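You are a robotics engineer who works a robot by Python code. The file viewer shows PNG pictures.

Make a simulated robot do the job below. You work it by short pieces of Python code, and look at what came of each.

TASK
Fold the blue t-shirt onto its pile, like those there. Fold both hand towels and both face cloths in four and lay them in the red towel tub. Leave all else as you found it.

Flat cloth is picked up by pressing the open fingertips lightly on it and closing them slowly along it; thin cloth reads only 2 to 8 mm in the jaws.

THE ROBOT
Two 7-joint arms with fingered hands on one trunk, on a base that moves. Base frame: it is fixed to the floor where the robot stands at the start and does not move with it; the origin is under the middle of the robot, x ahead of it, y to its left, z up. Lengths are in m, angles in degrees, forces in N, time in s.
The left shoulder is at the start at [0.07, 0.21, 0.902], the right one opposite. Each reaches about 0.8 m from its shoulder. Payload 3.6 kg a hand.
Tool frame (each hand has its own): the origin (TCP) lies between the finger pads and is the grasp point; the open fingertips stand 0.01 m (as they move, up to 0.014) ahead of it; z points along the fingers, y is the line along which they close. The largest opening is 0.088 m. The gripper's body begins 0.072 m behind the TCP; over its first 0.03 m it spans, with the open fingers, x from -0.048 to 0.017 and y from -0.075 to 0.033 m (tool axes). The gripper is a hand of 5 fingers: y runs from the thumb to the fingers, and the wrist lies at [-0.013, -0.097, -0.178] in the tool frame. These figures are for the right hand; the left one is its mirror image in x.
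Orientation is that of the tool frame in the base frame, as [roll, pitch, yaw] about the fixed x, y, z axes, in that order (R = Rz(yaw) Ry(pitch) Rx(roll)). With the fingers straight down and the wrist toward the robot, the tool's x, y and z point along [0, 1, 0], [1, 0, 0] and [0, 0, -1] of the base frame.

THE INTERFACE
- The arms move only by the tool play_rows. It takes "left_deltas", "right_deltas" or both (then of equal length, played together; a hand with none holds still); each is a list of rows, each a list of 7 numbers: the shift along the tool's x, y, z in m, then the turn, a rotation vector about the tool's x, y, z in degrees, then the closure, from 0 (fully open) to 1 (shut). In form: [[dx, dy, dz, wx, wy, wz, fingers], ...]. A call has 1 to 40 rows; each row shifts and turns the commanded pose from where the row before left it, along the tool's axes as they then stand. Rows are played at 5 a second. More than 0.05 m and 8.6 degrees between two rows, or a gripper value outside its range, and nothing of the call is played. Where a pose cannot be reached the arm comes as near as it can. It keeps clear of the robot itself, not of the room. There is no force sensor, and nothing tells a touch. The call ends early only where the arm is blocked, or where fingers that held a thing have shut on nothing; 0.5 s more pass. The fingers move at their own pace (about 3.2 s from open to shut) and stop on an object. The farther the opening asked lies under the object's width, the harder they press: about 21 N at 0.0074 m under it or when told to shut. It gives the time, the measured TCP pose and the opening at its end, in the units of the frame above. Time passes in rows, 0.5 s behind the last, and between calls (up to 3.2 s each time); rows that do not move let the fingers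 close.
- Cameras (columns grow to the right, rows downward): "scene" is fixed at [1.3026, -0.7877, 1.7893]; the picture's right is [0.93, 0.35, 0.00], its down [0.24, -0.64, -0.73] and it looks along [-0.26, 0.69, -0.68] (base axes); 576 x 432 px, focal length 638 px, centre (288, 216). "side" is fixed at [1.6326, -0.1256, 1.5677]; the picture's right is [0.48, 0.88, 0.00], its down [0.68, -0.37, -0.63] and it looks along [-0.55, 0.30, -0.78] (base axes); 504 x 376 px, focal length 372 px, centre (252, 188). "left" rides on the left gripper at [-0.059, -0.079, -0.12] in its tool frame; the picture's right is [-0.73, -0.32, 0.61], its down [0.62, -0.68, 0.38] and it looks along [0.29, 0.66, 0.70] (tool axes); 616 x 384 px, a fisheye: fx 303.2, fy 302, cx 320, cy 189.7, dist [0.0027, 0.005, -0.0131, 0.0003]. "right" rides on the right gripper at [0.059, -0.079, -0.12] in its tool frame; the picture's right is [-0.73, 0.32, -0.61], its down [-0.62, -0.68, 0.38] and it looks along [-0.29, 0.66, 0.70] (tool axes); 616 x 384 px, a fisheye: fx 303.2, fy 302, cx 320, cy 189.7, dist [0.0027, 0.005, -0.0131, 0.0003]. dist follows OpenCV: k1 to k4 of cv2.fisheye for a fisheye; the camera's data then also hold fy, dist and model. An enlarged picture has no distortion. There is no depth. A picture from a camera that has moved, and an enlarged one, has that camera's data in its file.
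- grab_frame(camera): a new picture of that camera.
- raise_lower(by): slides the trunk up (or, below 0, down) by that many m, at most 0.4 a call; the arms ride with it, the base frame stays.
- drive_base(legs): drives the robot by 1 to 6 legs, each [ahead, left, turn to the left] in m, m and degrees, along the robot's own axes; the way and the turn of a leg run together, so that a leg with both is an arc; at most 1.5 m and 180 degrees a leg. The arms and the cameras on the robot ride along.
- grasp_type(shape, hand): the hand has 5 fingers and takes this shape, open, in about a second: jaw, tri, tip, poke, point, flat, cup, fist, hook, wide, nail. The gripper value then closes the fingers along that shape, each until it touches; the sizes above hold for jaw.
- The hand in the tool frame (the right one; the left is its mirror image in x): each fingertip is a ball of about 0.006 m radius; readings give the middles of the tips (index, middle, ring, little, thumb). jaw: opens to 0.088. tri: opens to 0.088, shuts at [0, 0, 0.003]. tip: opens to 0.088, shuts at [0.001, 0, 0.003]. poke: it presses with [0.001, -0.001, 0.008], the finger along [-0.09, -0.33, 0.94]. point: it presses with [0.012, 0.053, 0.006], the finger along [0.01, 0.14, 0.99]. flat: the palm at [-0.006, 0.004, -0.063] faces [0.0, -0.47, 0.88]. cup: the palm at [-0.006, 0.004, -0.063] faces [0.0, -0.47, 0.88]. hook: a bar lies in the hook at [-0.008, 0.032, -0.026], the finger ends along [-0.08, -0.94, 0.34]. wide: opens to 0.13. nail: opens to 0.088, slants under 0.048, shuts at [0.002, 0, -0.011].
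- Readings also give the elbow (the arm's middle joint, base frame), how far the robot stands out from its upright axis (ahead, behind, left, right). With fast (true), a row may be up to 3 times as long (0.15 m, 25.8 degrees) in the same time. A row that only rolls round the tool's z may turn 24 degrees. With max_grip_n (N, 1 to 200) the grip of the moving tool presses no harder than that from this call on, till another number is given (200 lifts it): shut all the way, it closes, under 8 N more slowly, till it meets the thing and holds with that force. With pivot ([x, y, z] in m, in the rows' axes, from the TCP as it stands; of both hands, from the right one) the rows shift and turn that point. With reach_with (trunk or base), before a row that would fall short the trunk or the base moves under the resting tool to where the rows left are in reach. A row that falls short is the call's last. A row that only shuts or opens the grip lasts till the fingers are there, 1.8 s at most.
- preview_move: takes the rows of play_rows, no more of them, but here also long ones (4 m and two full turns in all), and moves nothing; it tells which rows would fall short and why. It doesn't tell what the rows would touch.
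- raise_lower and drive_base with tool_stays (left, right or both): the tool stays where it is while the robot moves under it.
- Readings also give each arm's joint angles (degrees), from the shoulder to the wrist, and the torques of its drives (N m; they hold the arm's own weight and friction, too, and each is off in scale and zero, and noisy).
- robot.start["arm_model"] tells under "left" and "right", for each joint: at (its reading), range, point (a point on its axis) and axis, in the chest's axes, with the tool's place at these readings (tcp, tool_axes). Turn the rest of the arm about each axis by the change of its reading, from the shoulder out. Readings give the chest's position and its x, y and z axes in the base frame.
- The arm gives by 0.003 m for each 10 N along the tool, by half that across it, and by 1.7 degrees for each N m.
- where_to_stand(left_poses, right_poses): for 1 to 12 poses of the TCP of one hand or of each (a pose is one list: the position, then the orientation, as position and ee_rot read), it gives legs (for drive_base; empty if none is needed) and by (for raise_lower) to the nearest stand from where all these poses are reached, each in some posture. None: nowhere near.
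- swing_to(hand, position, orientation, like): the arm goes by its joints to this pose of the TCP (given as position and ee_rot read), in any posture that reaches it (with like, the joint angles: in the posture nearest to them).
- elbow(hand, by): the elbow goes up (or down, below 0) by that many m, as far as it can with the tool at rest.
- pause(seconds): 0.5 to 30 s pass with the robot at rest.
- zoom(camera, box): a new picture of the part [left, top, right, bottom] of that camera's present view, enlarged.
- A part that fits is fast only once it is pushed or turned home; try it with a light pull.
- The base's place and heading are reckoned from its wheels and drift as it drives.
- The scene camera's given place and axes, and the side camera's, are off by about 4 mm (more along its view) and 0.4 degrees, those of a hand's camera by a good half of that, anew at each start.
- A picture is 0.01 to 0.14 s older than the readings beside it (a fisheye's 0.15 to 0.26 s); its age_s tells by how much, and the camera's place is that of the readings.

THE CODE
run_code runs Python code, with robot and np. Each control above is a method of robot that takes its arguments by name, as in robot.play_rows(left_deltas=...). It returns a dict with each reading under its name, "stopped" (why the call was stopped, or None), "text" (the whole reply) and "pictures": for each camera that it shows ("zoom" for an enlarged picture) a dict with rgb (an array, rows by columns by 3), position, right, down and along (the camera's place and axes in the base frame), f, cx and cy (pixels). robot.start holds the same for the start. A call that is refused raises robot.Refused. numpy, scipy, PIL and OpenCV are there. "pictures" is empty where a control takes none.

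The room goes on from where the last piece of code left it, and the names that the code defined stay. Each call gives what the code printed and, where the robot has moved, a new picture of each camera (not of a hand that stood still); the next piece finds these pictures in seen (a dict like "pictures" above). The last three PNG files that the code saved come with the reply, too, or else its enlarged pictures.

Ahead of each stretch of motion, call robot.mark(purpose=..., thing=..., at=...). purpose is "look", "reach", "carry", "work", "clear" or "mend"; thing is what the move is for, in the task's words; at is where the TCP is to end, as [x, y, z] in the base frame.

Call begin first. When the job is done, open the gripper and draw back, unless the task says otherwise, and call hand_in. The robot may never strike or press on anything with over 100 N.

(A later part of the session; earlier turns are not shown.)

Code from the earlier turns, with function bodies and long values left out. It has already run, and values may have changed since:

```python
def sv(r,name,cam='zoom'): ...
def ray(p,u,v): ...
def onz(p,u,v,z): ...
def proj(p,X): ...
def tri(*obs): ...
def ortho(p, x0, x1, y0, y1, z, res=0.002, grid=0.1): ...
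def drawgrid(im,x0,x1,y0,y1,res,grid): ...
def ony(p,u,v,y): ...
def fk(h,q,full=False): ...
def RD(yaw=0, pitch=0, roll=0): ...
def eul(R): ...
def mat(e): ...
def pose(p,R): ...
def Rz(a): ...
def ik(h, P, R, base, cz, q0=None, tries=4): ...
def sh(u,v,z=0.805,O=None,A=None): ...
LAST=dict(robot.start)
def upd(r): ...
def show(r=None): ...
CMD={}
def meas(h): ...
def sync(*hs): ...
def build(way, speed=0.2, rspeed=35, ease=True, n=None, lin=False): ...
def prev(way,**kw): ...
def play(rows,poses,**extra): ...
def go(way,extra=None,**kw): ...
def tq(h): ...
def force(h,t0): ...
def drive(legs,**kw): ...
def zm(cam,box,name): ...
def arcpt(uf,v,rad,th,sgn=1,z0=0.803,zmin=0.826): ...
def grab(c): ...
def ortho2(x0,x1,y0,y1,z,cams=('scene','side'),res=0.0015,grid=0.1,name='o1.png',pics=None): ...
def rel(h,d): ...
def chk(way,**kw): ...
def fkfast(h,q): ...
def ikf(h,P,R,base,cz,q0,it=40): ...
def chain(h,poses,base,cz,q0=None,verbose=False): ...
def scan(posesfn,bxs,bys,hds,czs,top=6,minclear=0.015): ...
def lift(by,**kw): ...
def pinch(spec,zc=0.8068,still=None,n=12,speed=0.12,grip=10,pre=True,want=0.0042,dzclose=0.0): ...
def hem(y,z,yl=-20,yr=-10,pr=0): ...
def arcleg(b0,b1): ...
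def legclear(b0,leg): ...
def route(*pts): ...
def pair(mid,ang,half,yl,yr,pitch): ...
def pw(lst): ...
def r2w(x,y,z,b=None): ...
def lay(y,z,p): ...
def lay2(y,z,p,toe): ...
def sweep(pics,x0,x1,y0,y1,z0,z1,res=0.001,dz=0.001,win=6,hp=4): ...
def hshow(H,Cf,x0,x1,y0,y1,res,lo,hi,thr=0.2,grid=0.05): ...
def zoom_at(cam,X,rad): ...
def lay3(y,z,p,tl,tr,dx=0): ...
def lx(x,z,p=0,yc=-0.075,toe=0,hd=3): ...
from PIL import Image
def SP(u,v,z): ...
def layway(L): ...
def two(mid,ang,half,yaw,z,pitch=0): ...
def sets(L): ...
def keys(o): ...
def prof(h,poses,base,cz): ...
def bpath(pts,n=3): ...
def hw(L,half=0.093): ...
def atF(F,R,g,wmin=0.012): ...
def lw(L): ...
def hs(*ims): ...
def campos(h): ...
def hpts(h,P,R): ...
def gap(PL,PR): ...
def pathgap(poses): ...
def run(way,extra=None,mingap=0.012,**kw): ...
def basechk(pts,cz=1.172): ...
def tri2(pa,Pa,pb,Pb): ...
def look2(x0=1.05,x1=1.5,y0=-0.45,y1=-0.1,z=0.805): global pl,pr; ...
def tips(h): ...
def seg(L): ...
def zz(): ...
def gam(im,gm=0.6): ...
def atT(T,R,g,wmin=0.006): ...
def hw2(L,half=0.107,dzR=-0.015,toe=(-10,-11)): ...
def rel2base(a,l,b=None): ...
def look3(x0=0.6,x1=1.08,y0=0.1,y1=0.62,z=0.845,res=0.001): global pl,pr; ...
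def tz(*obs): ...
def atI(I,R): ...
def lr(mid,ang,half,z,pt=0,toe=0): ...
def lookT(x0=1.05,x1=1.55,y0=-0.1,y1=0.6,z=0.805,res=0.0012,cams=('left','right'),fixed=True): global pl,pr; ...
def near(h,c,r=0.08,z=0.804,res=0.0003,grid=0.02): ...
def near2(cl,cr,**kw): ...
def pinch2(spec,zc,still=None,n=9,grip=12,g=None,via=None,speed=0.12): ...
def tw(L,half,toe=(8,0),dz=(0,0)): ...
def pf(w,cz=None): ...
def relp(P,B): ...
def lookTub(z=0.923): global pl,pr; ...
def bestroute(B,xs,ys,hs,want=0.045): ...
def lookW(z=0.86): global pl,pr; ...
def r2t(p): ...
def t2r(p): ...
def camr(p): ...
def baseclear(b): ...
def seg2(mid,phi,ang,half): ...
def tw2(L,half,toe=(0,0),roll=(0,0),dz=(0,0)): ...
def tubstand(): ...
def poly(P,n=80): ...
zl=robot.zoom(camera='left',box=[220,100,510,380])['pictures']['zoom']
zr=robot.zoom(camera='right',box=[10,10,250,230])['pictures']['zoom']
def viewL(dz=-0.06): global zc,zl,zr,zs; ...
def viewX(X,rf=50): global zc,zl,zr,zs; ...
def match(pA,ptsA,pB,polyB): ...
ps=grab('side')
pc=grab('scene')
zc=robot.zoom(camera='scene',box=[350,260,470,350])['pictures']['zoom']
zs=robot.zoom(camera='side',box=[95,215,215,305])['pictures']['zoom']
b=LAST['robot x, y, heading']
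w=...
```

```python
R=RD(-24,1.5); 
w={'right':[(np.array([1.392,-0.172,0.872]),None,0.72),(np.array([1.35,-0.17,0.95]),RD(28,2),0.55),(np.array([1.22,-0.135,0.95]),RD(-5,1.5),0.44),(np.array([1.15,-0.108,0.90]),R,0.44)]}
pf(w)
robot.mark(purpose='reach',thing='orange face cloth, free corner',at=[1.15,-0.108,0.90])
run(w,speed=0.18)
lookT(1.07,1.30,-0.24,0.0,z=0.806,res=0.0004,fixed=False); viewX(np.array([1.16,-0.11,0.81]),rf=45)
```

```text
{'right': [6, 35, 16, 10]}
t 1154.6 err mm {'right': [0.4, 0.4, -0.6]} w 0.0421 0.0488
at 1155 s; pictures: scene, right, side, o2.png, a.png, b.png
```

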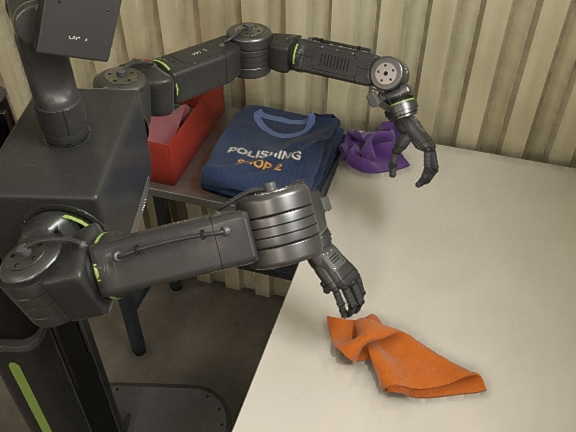

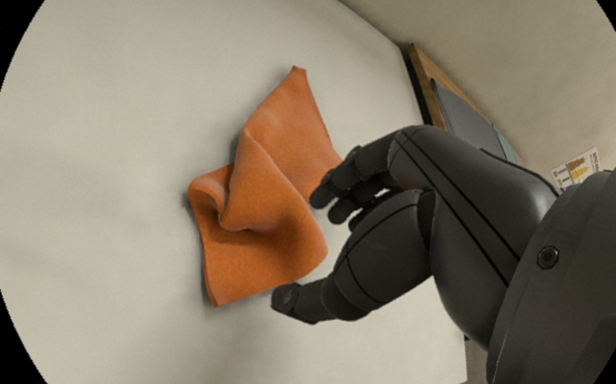

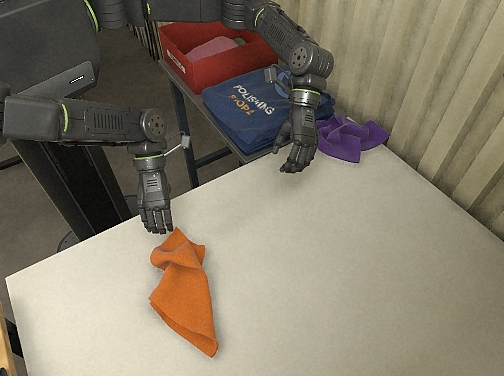

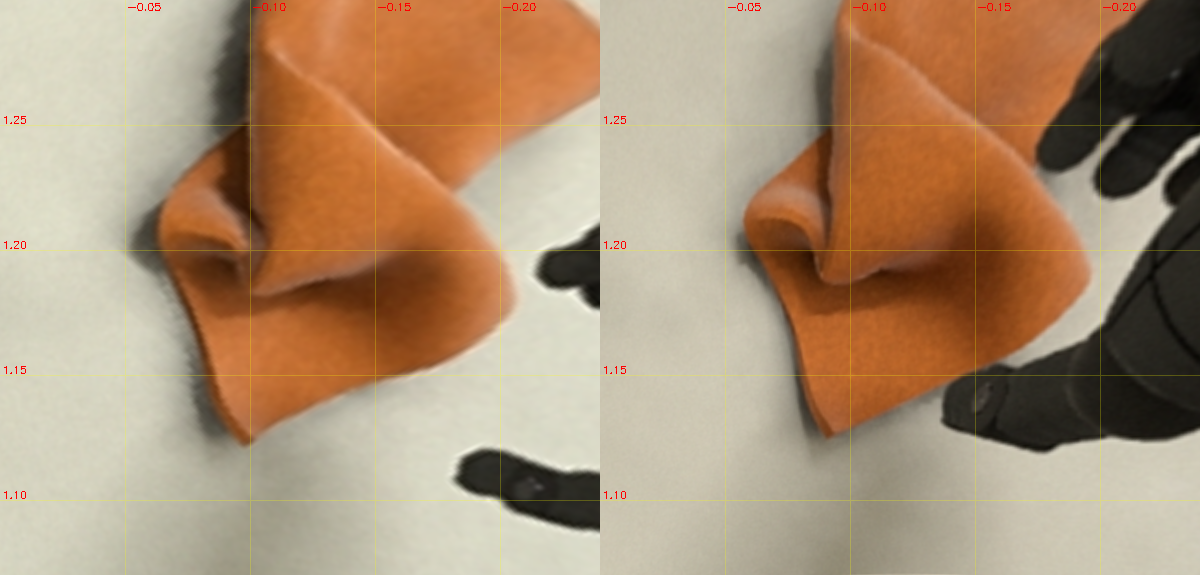

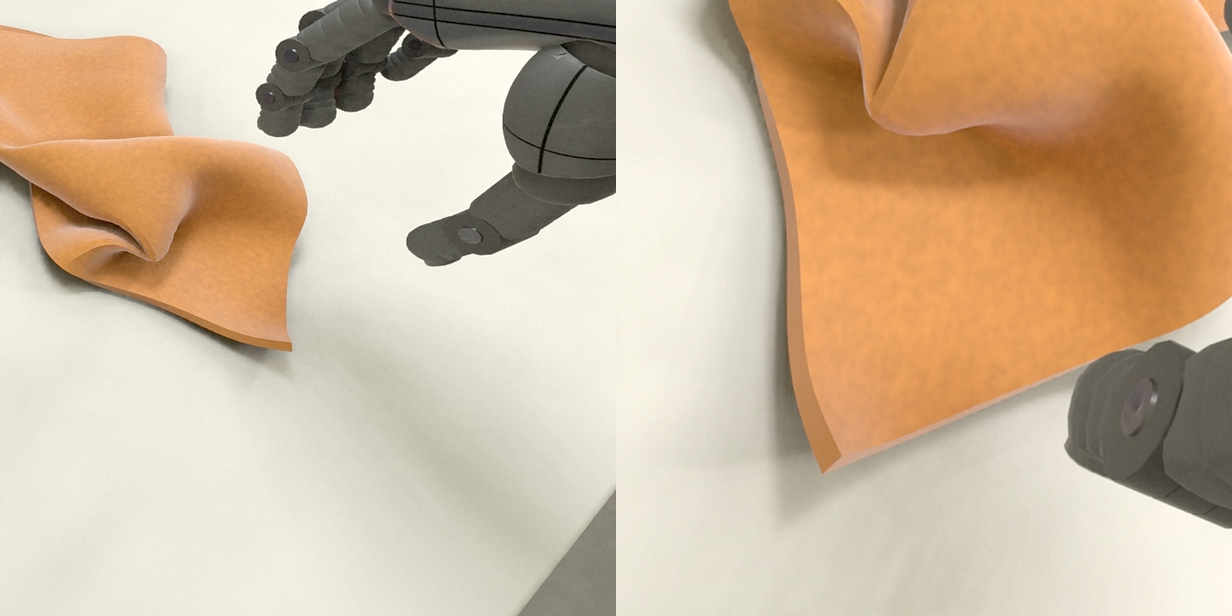

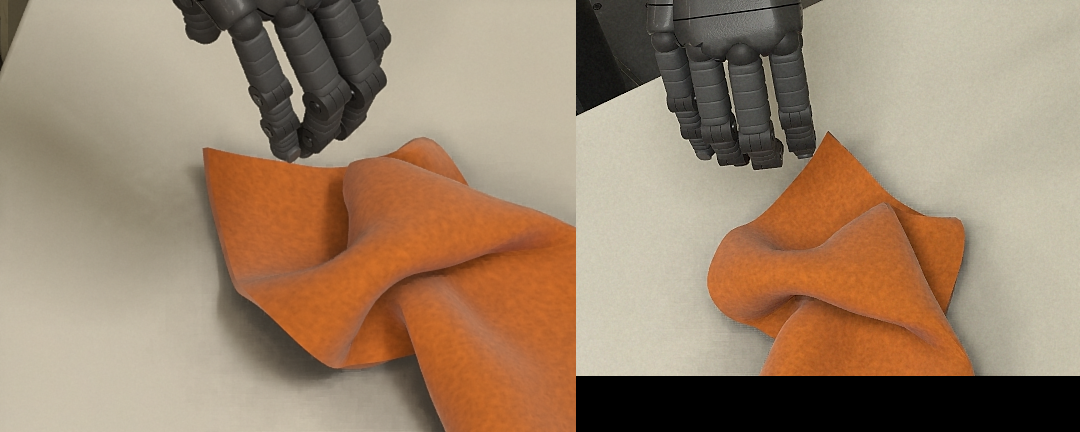

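```python
O,e=tri((zl,291,348),(zr,212,466)); print(O,e)
R=RD(-25,1.5); F=O[:2]+0.049*R[:2,1]; c=atF([*F,0.804],R,0.44); print(F,c)
robot.mark(purpose='reach',thing='orange face cloth, free corner',at=c.tolist())
pinch2({'right':(c[:2],R)},c[2],still={'right':1},n=10,grip=14,g=0.44)
viewX(np.array([1.14,-0.10,0.81]),rf=45)
```

```text
[ 1.1236 -0.0867  0.8205] [0.0001, 0.0001]
[ 1.168  -0.1074] [ 1.1402 -0.0944  0.8062]
t 1156.3 err mm {'right': [-0.3, 0.2, -0.1]} w 0.0421 0.0488
t 1157.5 err mm {'right': [-0.3, 0.4, 4.7]} w 0.0421 0.0491
press {'right': array([-0.5,  0.2, 14.2])}
t 1160.1 err mm {'right': [-0.2, 1.3, 4.2]} w 0.0421 0.0097
closed {'right': array([-2. ,  1.4, 13.4])}
right [1.1578, -0.1014, 0.8104] [[0.005, 0.0074, 0.0017], [-0.0091, 0.0085, 0.0013], [-0.0228, 0.0057, 0.0005], [-0.0358, 0.0076, -0.0096], [0.0004, -0.0044, 0.0]]
at 1160 s; pictures: scene, right, side, a.png, b.png
```

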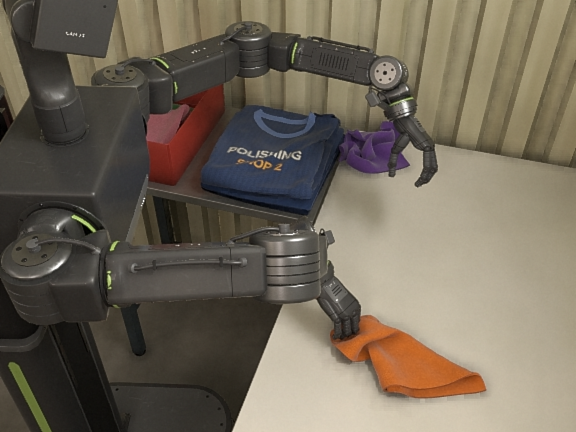

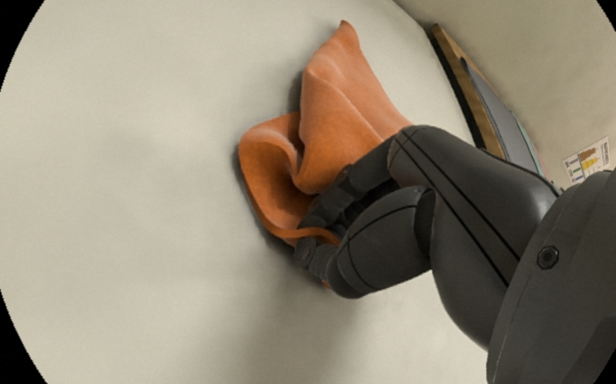

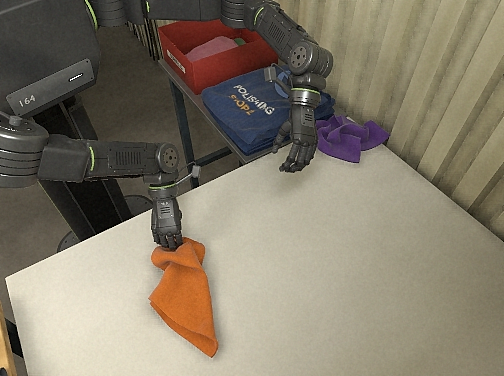

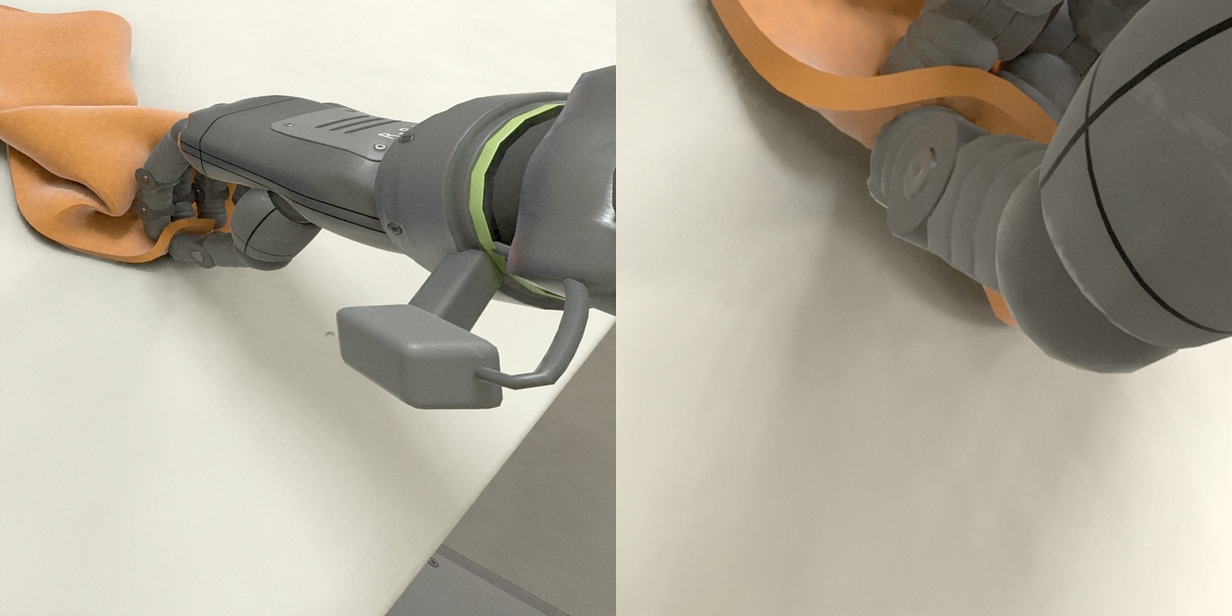

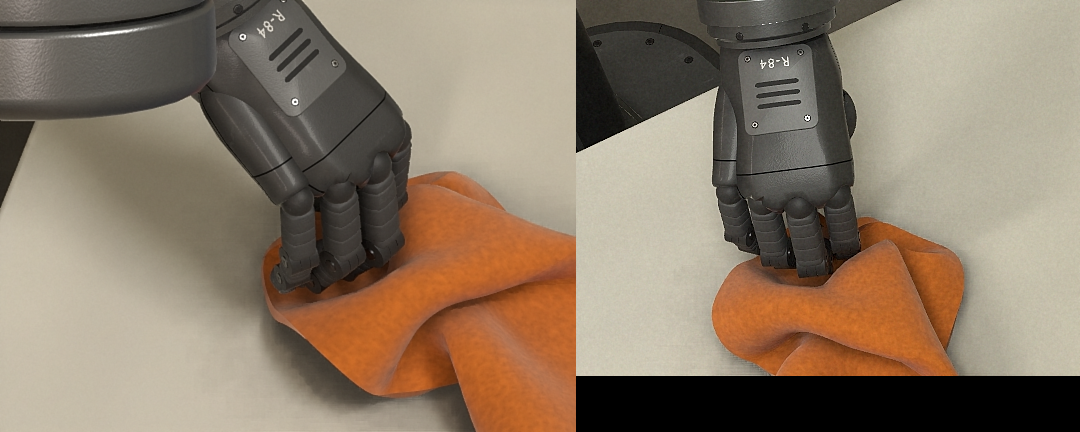

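```python
p0=CMD['right'][0]
w={'right':[(p0+[0.008,-0.003,0.06],RD(-20,6),None),(np.array([1.22,-0.14,1.04]),RD(8,20),None),(np.array([1.26,-0.17,1.245]),RD(36,36,0),None)],
   'left':[(None,None,None),(np.array([1.23,0.12,1.04]),RD(-18,0,-42),None),(np.array([1.24,0.05,1.10]),RD(-18,0,-58),0.52)]}
pf(w)
robot.mark(purpose='work',thing='orange face cloth: lift by the corner',at=[1.26,-0.17,1.245])
run(w,speed=0.15); viewX(np.array([1.25,-0.14,1.08]),rf=75)
```

```text
{'right': [8, 14, 28], 'left': [28, 16, 15]}
t 1165.2 err mm {'right': [-0.2, -0.1, -0.6], 'left': [0.0, 0.1, -0.6]} w 0.0421 0.0031
at 1167 s; pictures: scene, right, left, side, a.png, b.png
```

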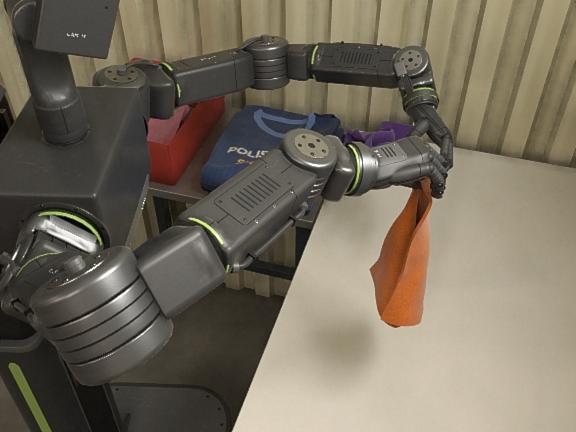

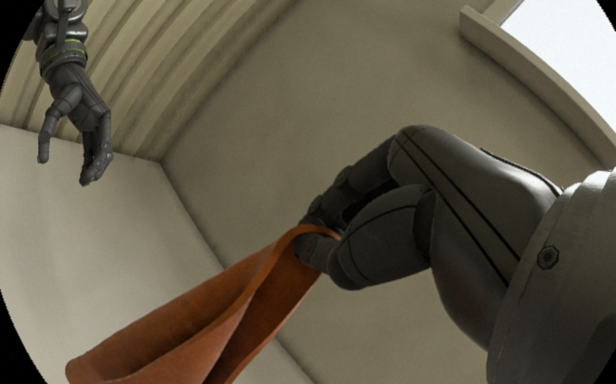

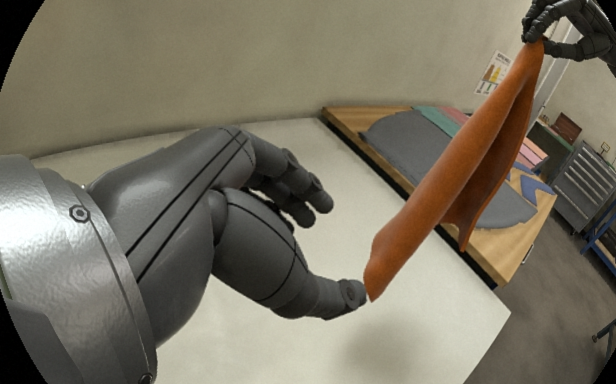

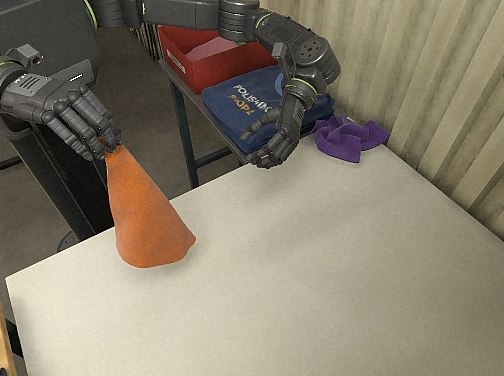

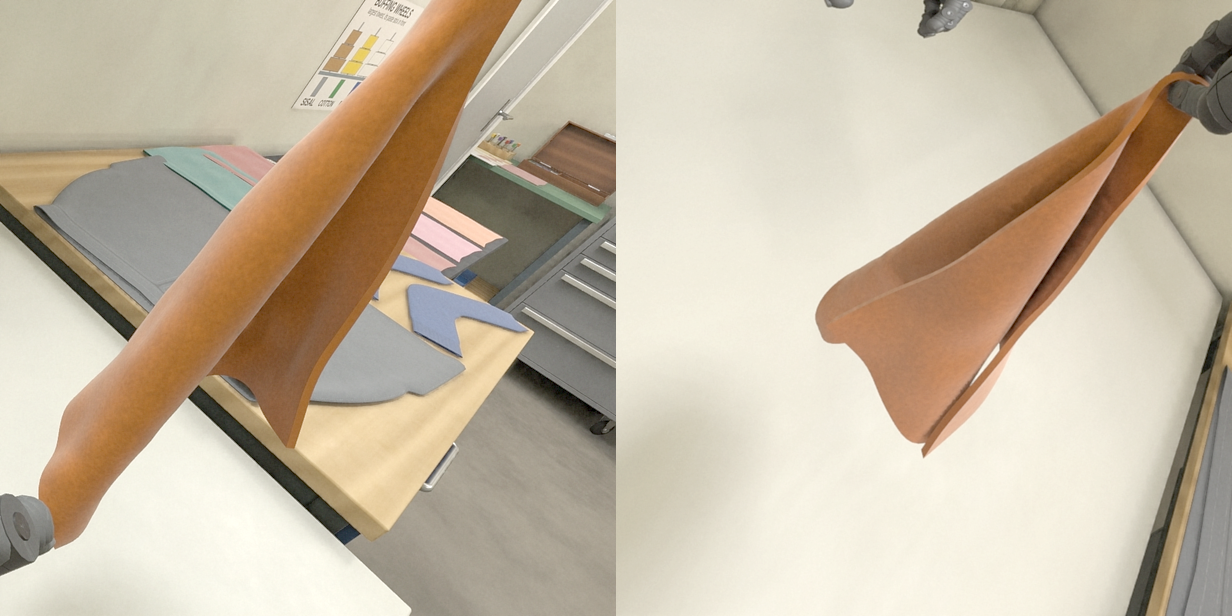

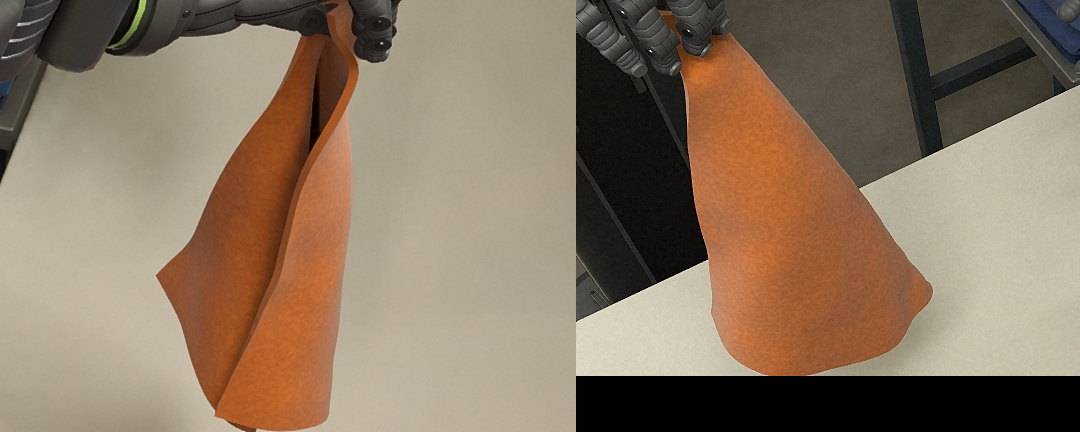

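```python
viewX(np.array([1.21,-0.13,1.05]),rf=50); print(robot.grab_frame(camera='side')['t'] if 't' in robot.grab_frame(camera='side') else '')
```

```text
at 1168 s; pictures: a.png, b.png
```

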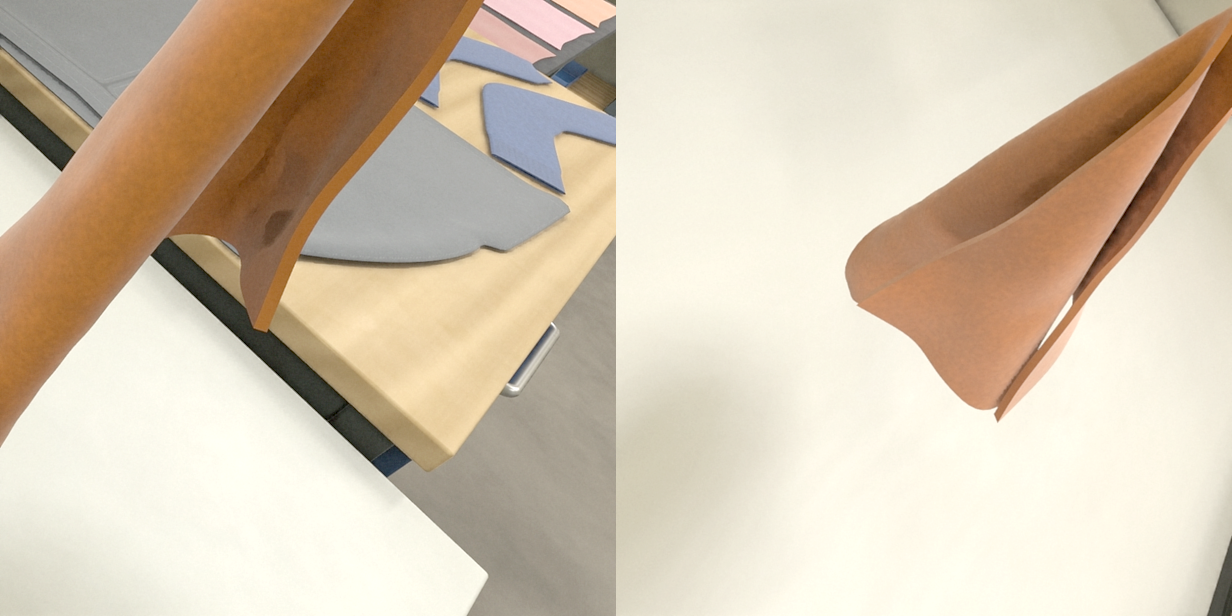

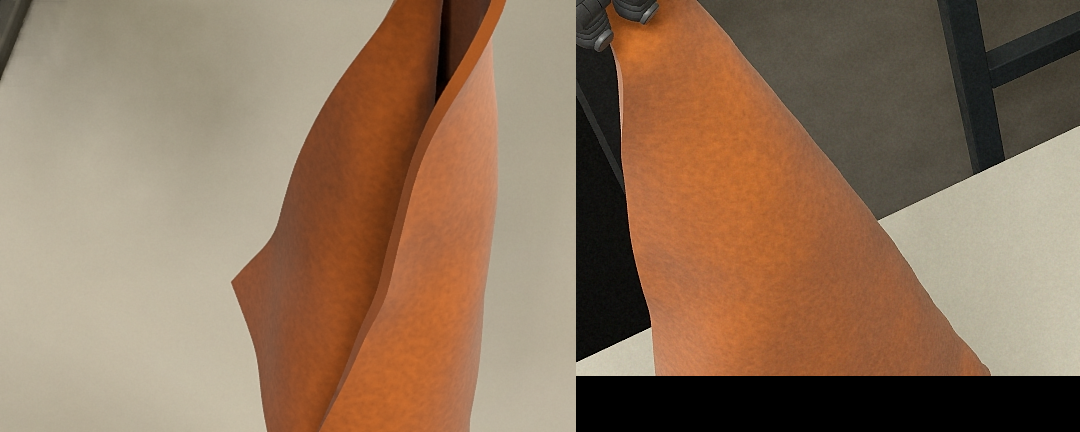

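```python
print('Q',tz((zl,260,329),(zr,242,305)),tz((zl,260,329),(camr(zc),231,282)))
print('edge'); match(zl,[(275,290),(295,240),(330,190),(380,135),(430,70)],zr,[(242,303),(290,272),(345,245),(400,215),(480,155),(550,105),(590,55)])
print('bottom'); match(zl,[(243,295),(240,260),(215,238),(180,233)],zr,[(242,305),(275,320),(300,340),(325,380),(360,408)])
pl=grab('left'); pr=grab('right'); ps=grab('side')
print('lobe'); 
for v in ([(232,270)]): print(tz((zr,232,270),(camr(ps),196,238)))
print(meas('left')[0],meas('right')[0])
```

```text
Q (array([ 1.1971, -0.1455,  1.0281]), [0.0013, 0.0013]) (array([ 1.1956, -0.1465,  1.0282]), [0.0028, 0.0028])
edge
(275, 290) [ 1.204 -0.147  1.043] [0.0, 0.0] [285. 275.]
(295, 240) [ 1.21  -0.152  1.06 ] [0.0002, 0.0002] [327. 254.]
(330, 190) [ 1.214 -0.157  1.078] [0.0001, 0.0001] [359. 238.]
(380, 135) [ 1.214 -0.162  1.1  ] [0.0001, 0.0001] [391. 220.]
(430, 70) [ 1.217 -0.165  1.124] [0.0001, 0.0001] [429. 193.]
bottom
(243, 295) [ 1.211 -0.17   1.019] [0.0, 0.0] [297. 338.]
(240, 260) [ 1.224 -0.203  1.01 ] [0.0, 0.0] [344. 395.]
(215, 238) [ 1.234 -0.213  1.003] [0.0039, 0.0039] [360. 408.]
(180, 233) [ 1.243 -0.214  0.991] [0.0078, 0.0078] [360. 408.]
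lobe
(array([ 1.2354, -0.0901,  0.8944]), [0.0033, 0.0033])
[1.24   0.0501 1.0994] [ 1.2598 -0.1701  1.2444]
at 1168 s; pictures: none, as the robot has not moved
```

```python
R=RD(16,0,-62); c=np.array([1.208,-0.169,1.046])
w={'left':[(c-0.10*R[:,2]+[0,0.0,-0.005],RD(8,0,-60),0.58),(c-0.05*R[:,2],R,0.6),(c,R,0.6)]}
pf(w)
robot.mark(purpose='reach',thing='orange face cloth, second corner',at=c.tolist())
run(w,speed=0.11); viewX(c,rf=50)
```

```text
{'left': [26, 23, 27]}
t 1171.5 err mm {'left': [0.0, -0.4, -0.7]} w 0.0351 0.0031
at 1173 s; pictures: scene, left, side, a.png, b.png
```

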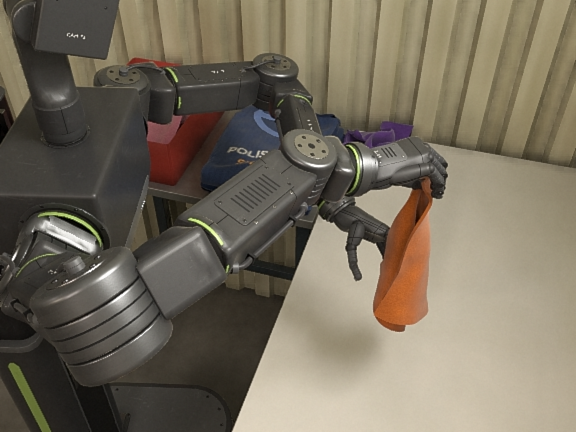

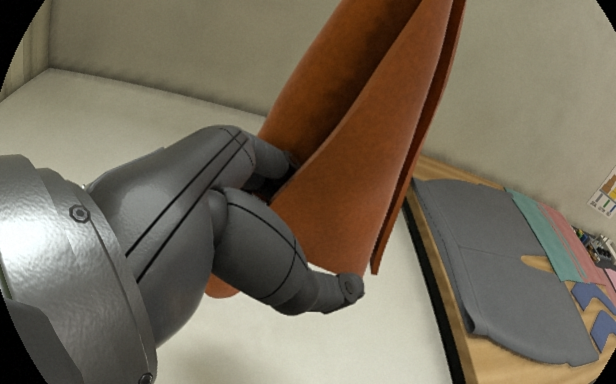

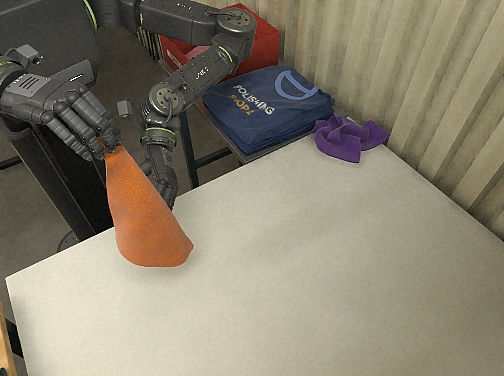

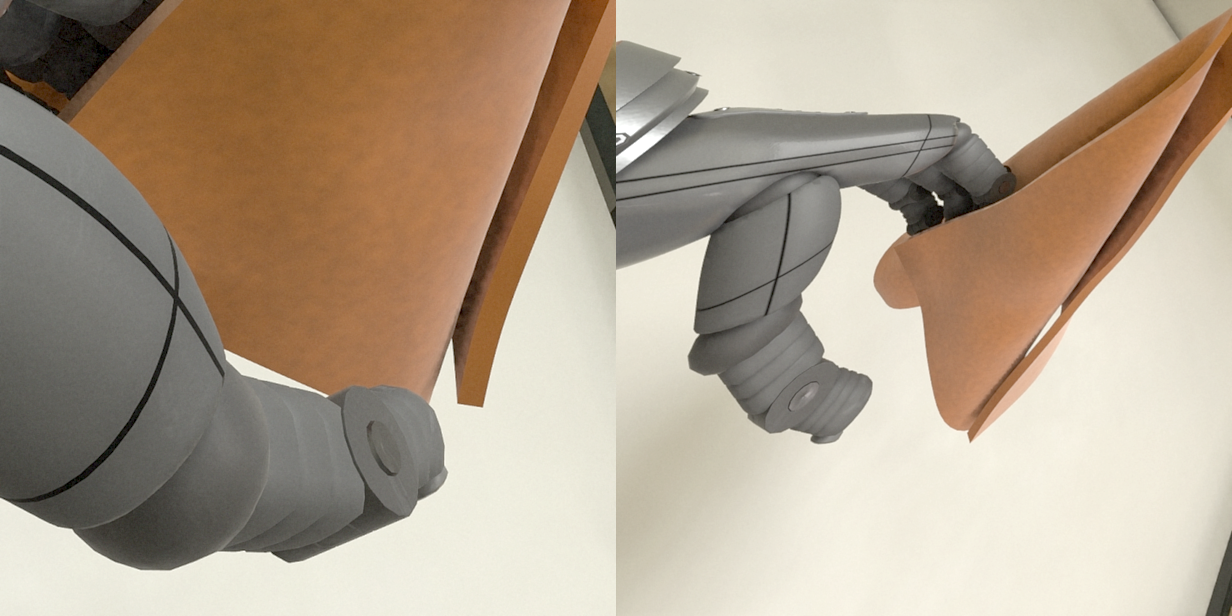

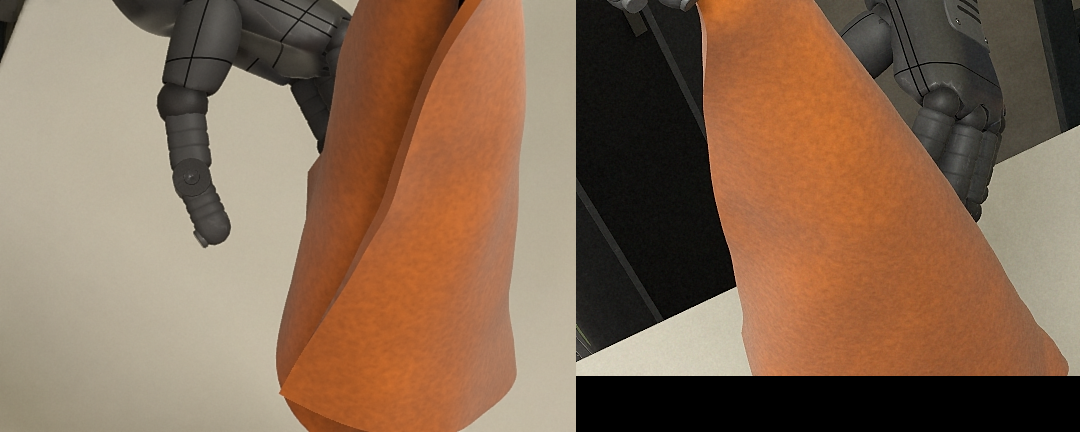

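```python
viewX(c,rf=50); print(tips('left')); print(np.round(proj(zr,tips('left'))),np.round(proj(camr(zc),tips('left'))))
```

```text
[[ 1.2322 -0.1673  1.0492]
 [ 1.2302 -0.1608  1.0353]
 [ 1.228  -0.1529  1.0247]
 [ 1.226  -0.1372  1.02  ]
 [ 1.1858 -0.1786  1.0438]]
[[380. 261.]
 [358. 266.]
 [338. 265.]
 [320. 244.]
 [235. 403.]] [[360. 224.]
 [353. 236.]
 [347. 238.]
 [348. 215.]
 [225. 230.]]
at 1173 s; pictures: a.png, b.png
```

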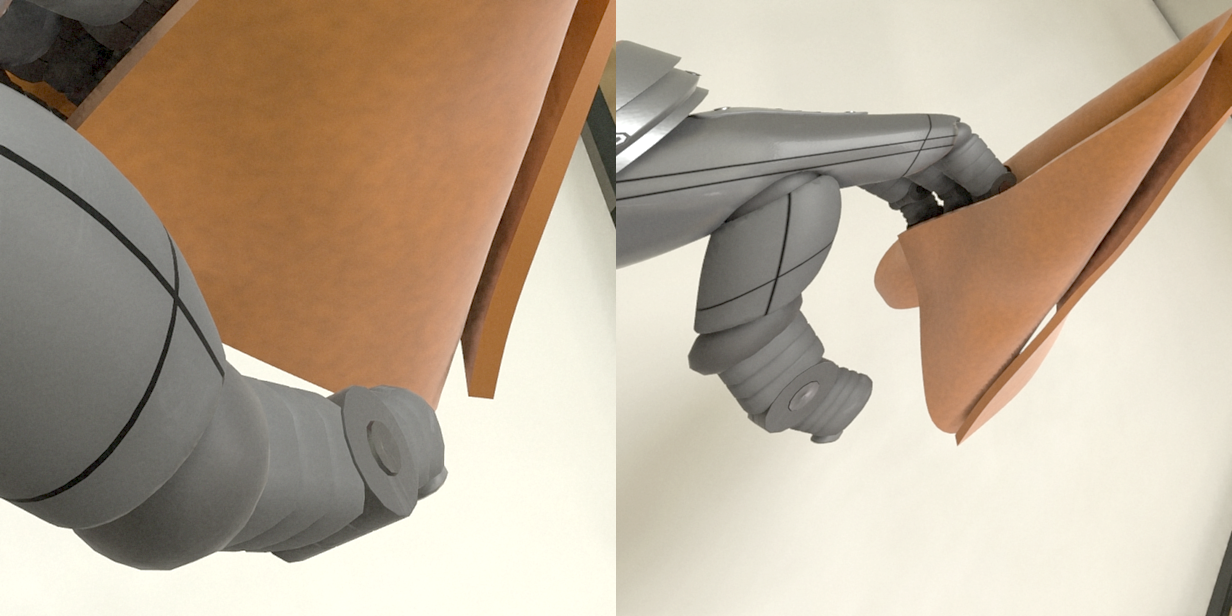

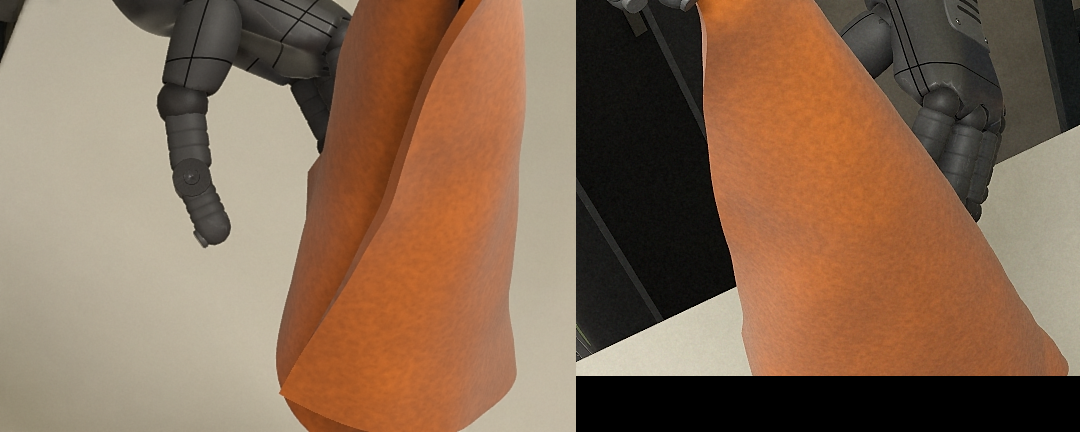

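```python
print(tz((zr,283,236),(camr(zc),312,172)))
c2=c+0.007*R[:,1]
robot.mark(purpose='reach',thing='orange face cloth, second corner',at=c2.tolist())
go({'left':[(c2,None,1.0)]},n=7,ease=False,extra={'max_grip_n':12})
viewX(c2,rf=50); print(np.linalg.norm(meas('left')[0]-meas('right')[0]))
```

```text
(array([ 1.2106, -0.1272,  1.0292]), [0.0008, 0.0008])
t 1176.5 err mm {'left': [-0.3, -1.0, -0.6]} w 0.007 0.0031
0.20405575218552394
at 1177 s; pictures: scene, left, side, a.png, b.png
```

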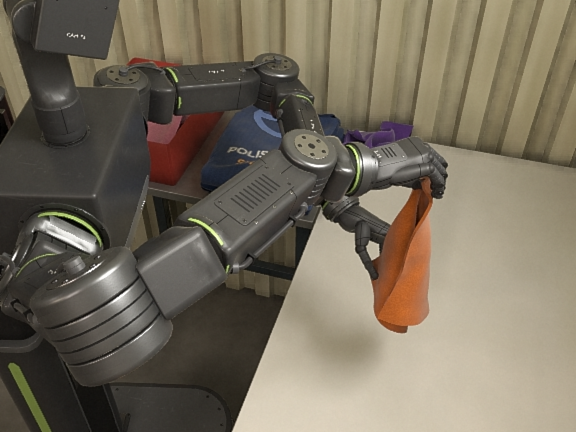

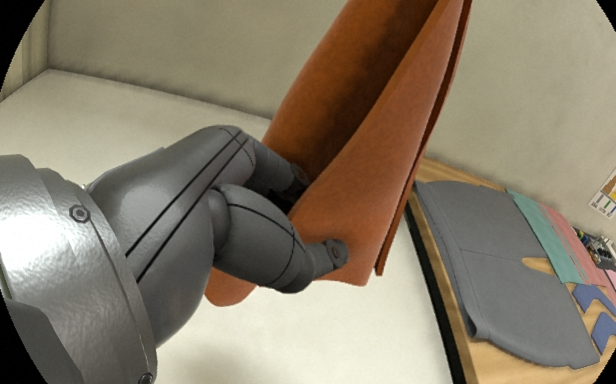

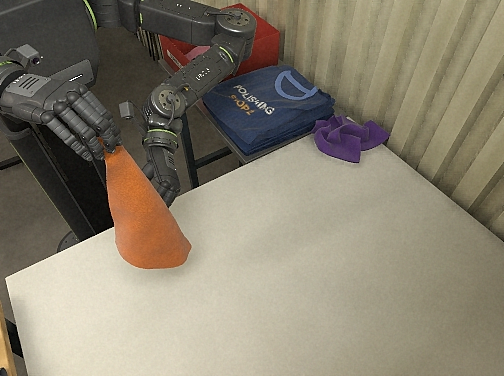

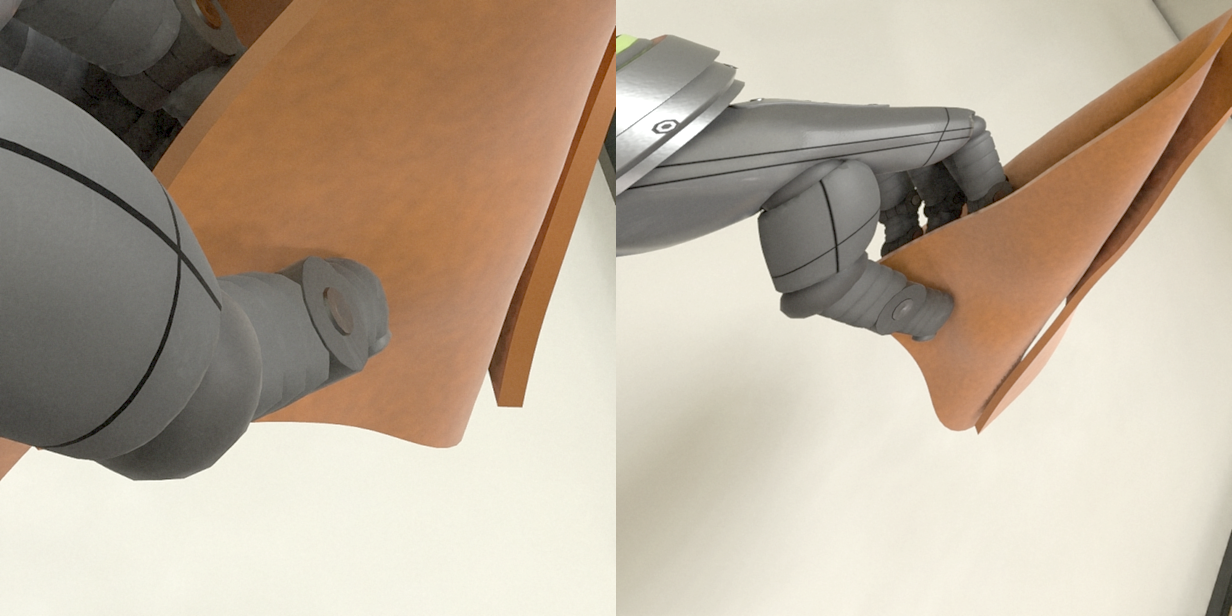

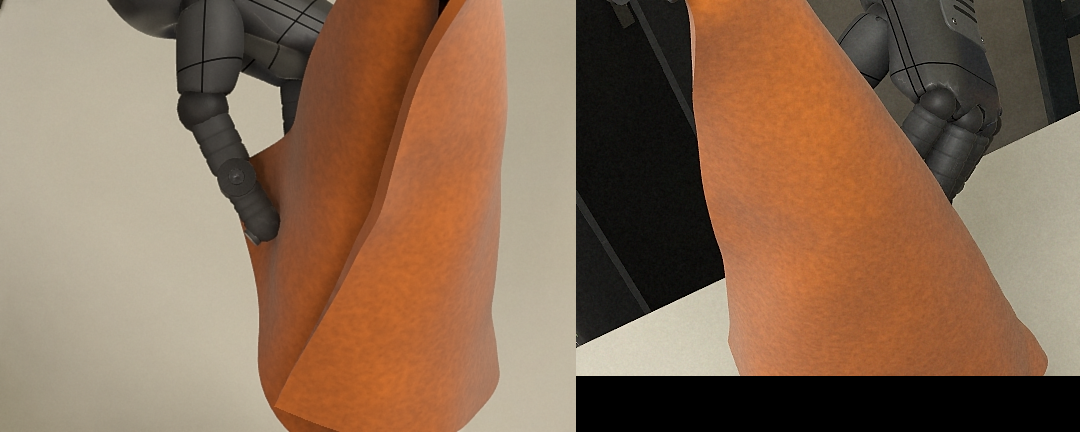

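```python
ang=16; half=0.102; U=Rz(ang)[:2,0]; m=rel2base(0.45,0.04)
w={'left':[],'right':[]}
for mid,phi,a,RL,RR in [((1.265,-0.12,1.14),56,45,RD(16,2,-46),RD(32,30,6)),((1.30,-0.06,1.115),27,24,RD(16,6,-24),RD(24,20,13)),((*(m+0.225*U),1.08),0,ang,RD(ang,12,-6),RD(ang,12,18))]:
    pL,pR=seg2(mid,phi,a,half); w['left'].append((pL,RL,None)); w['right'].append((pR,RR,None))
pf(w)
robot.mark(purpose='work',thing='orange face cloth: spread between the hands',at=w['left'][-1][0].tolist())
run(w,speed=0.16); zz()
```

```text
{'left': [31, 35, 29], 'right': [37, 37, 38]}
t 1179.8 err mm {'left': [0.1, 0.0, 0.1], 'right': [0.5, 0.4, -1.3]} w 0.0066 0.0031
at 1180 s; pictures: scene, right, left, side, z2.png
```

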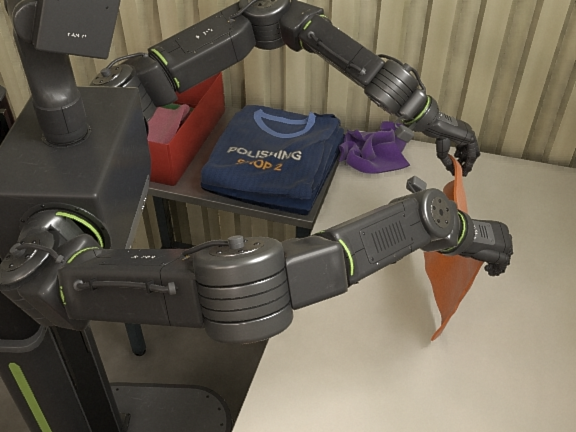

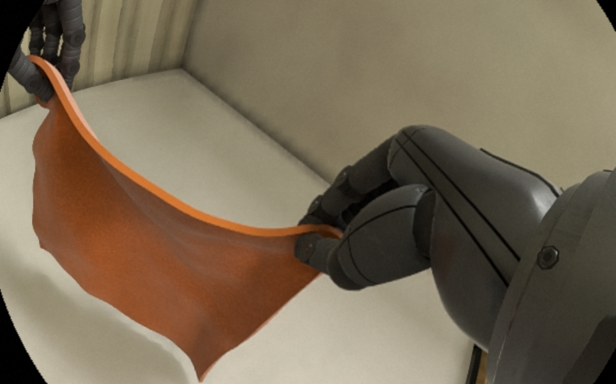

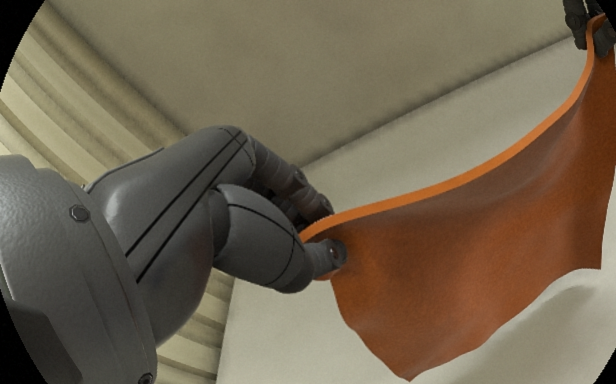

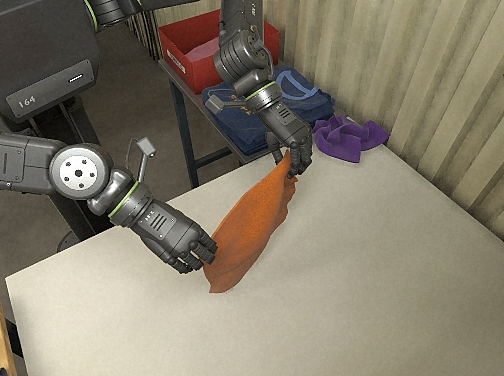

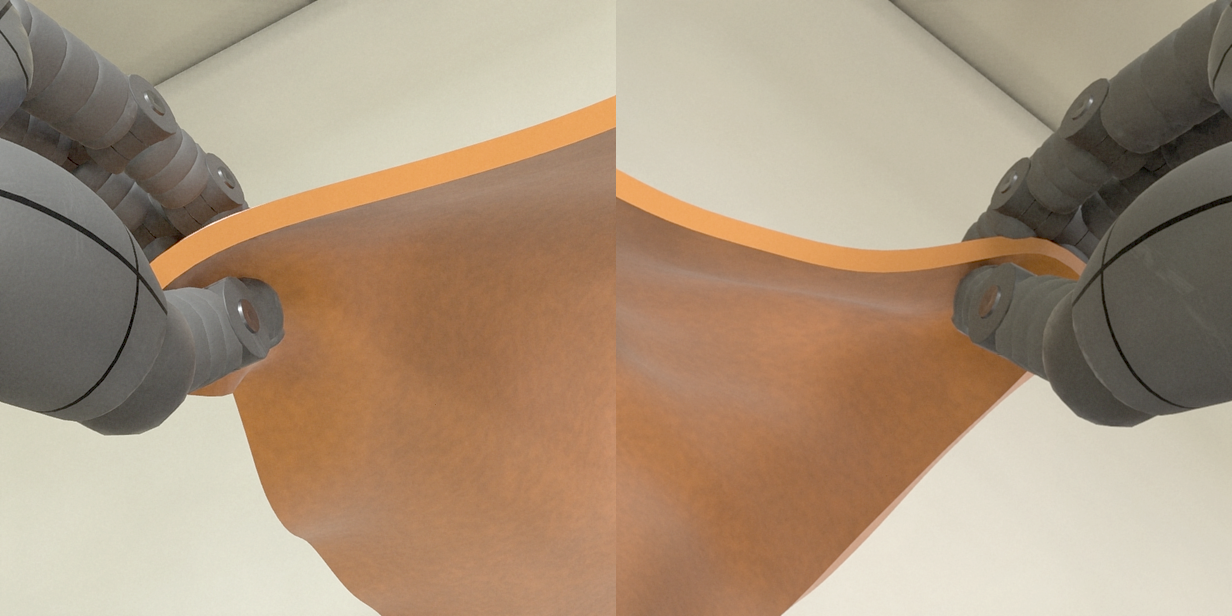

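```python
pl=grab('left'); pr=grab('right'); ps=grab('side'); pc=grab('scene')
Image.fromarray(np.hstack([gam(pl['rgb']),gam(pr['rgb'])])).save('a.png')
zs=robot.zoom(camera='side',box=[160,150,330,320])['pictures']['zoom']; Image.fromarray(zs['rgb']).save('b.png')
```

```text
at 1182 s; pictures: a.png, b.png
```

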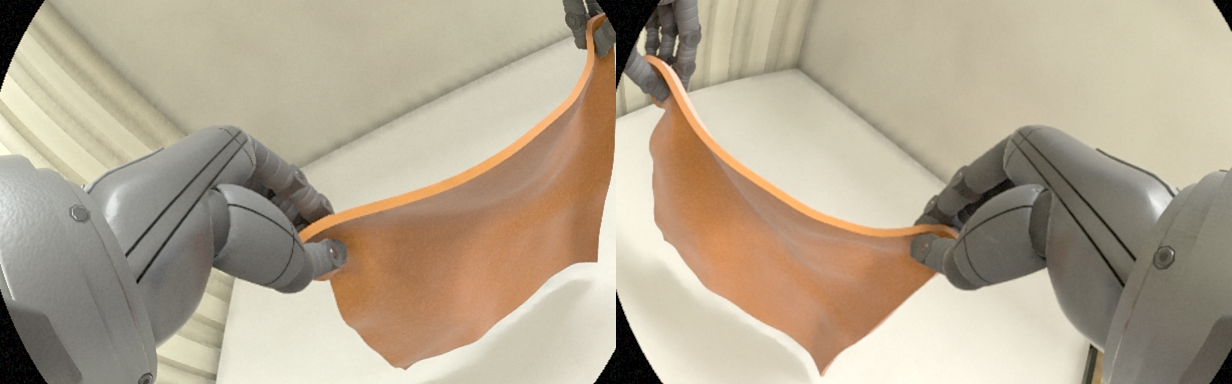

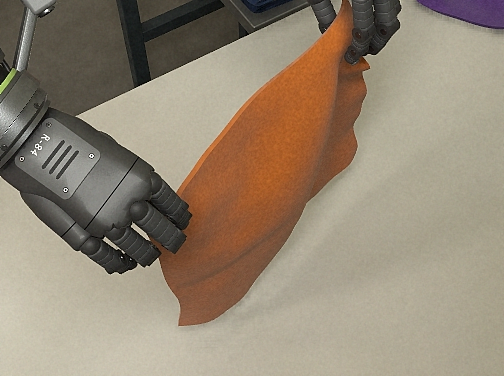

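```python
half=0.103
w=tw2([(m+0.215*U,ang,1.04,10),(m+0.12*U,ang,0.99,2),(m+0.015*U,ang,0.915,-8),(m-0.06*U,ang,0.865,-16)],half,roll=(-6,16))
pf(w)
robot.mark(purpose='work',thing='orange face cloth: lay it flat',at=w['left'][-1][0].tolist())
run(w,speed=0.14)
lookT(1.0,1.4,-0.28,0.16,z=0.803,res=0.0008,fixed=False)
```

```text
{'left': [30, 24, 19, 12], 'right': [37, 31, 24, 16]}
t 1186.0 err mm {'left': [-0.3, -0.6, -0.4], 'right': [0.5, -0.3, -1.4]} w 0.0066 0.0027
at 1186 s; pictures: scene, right, left, side, o2.png
```

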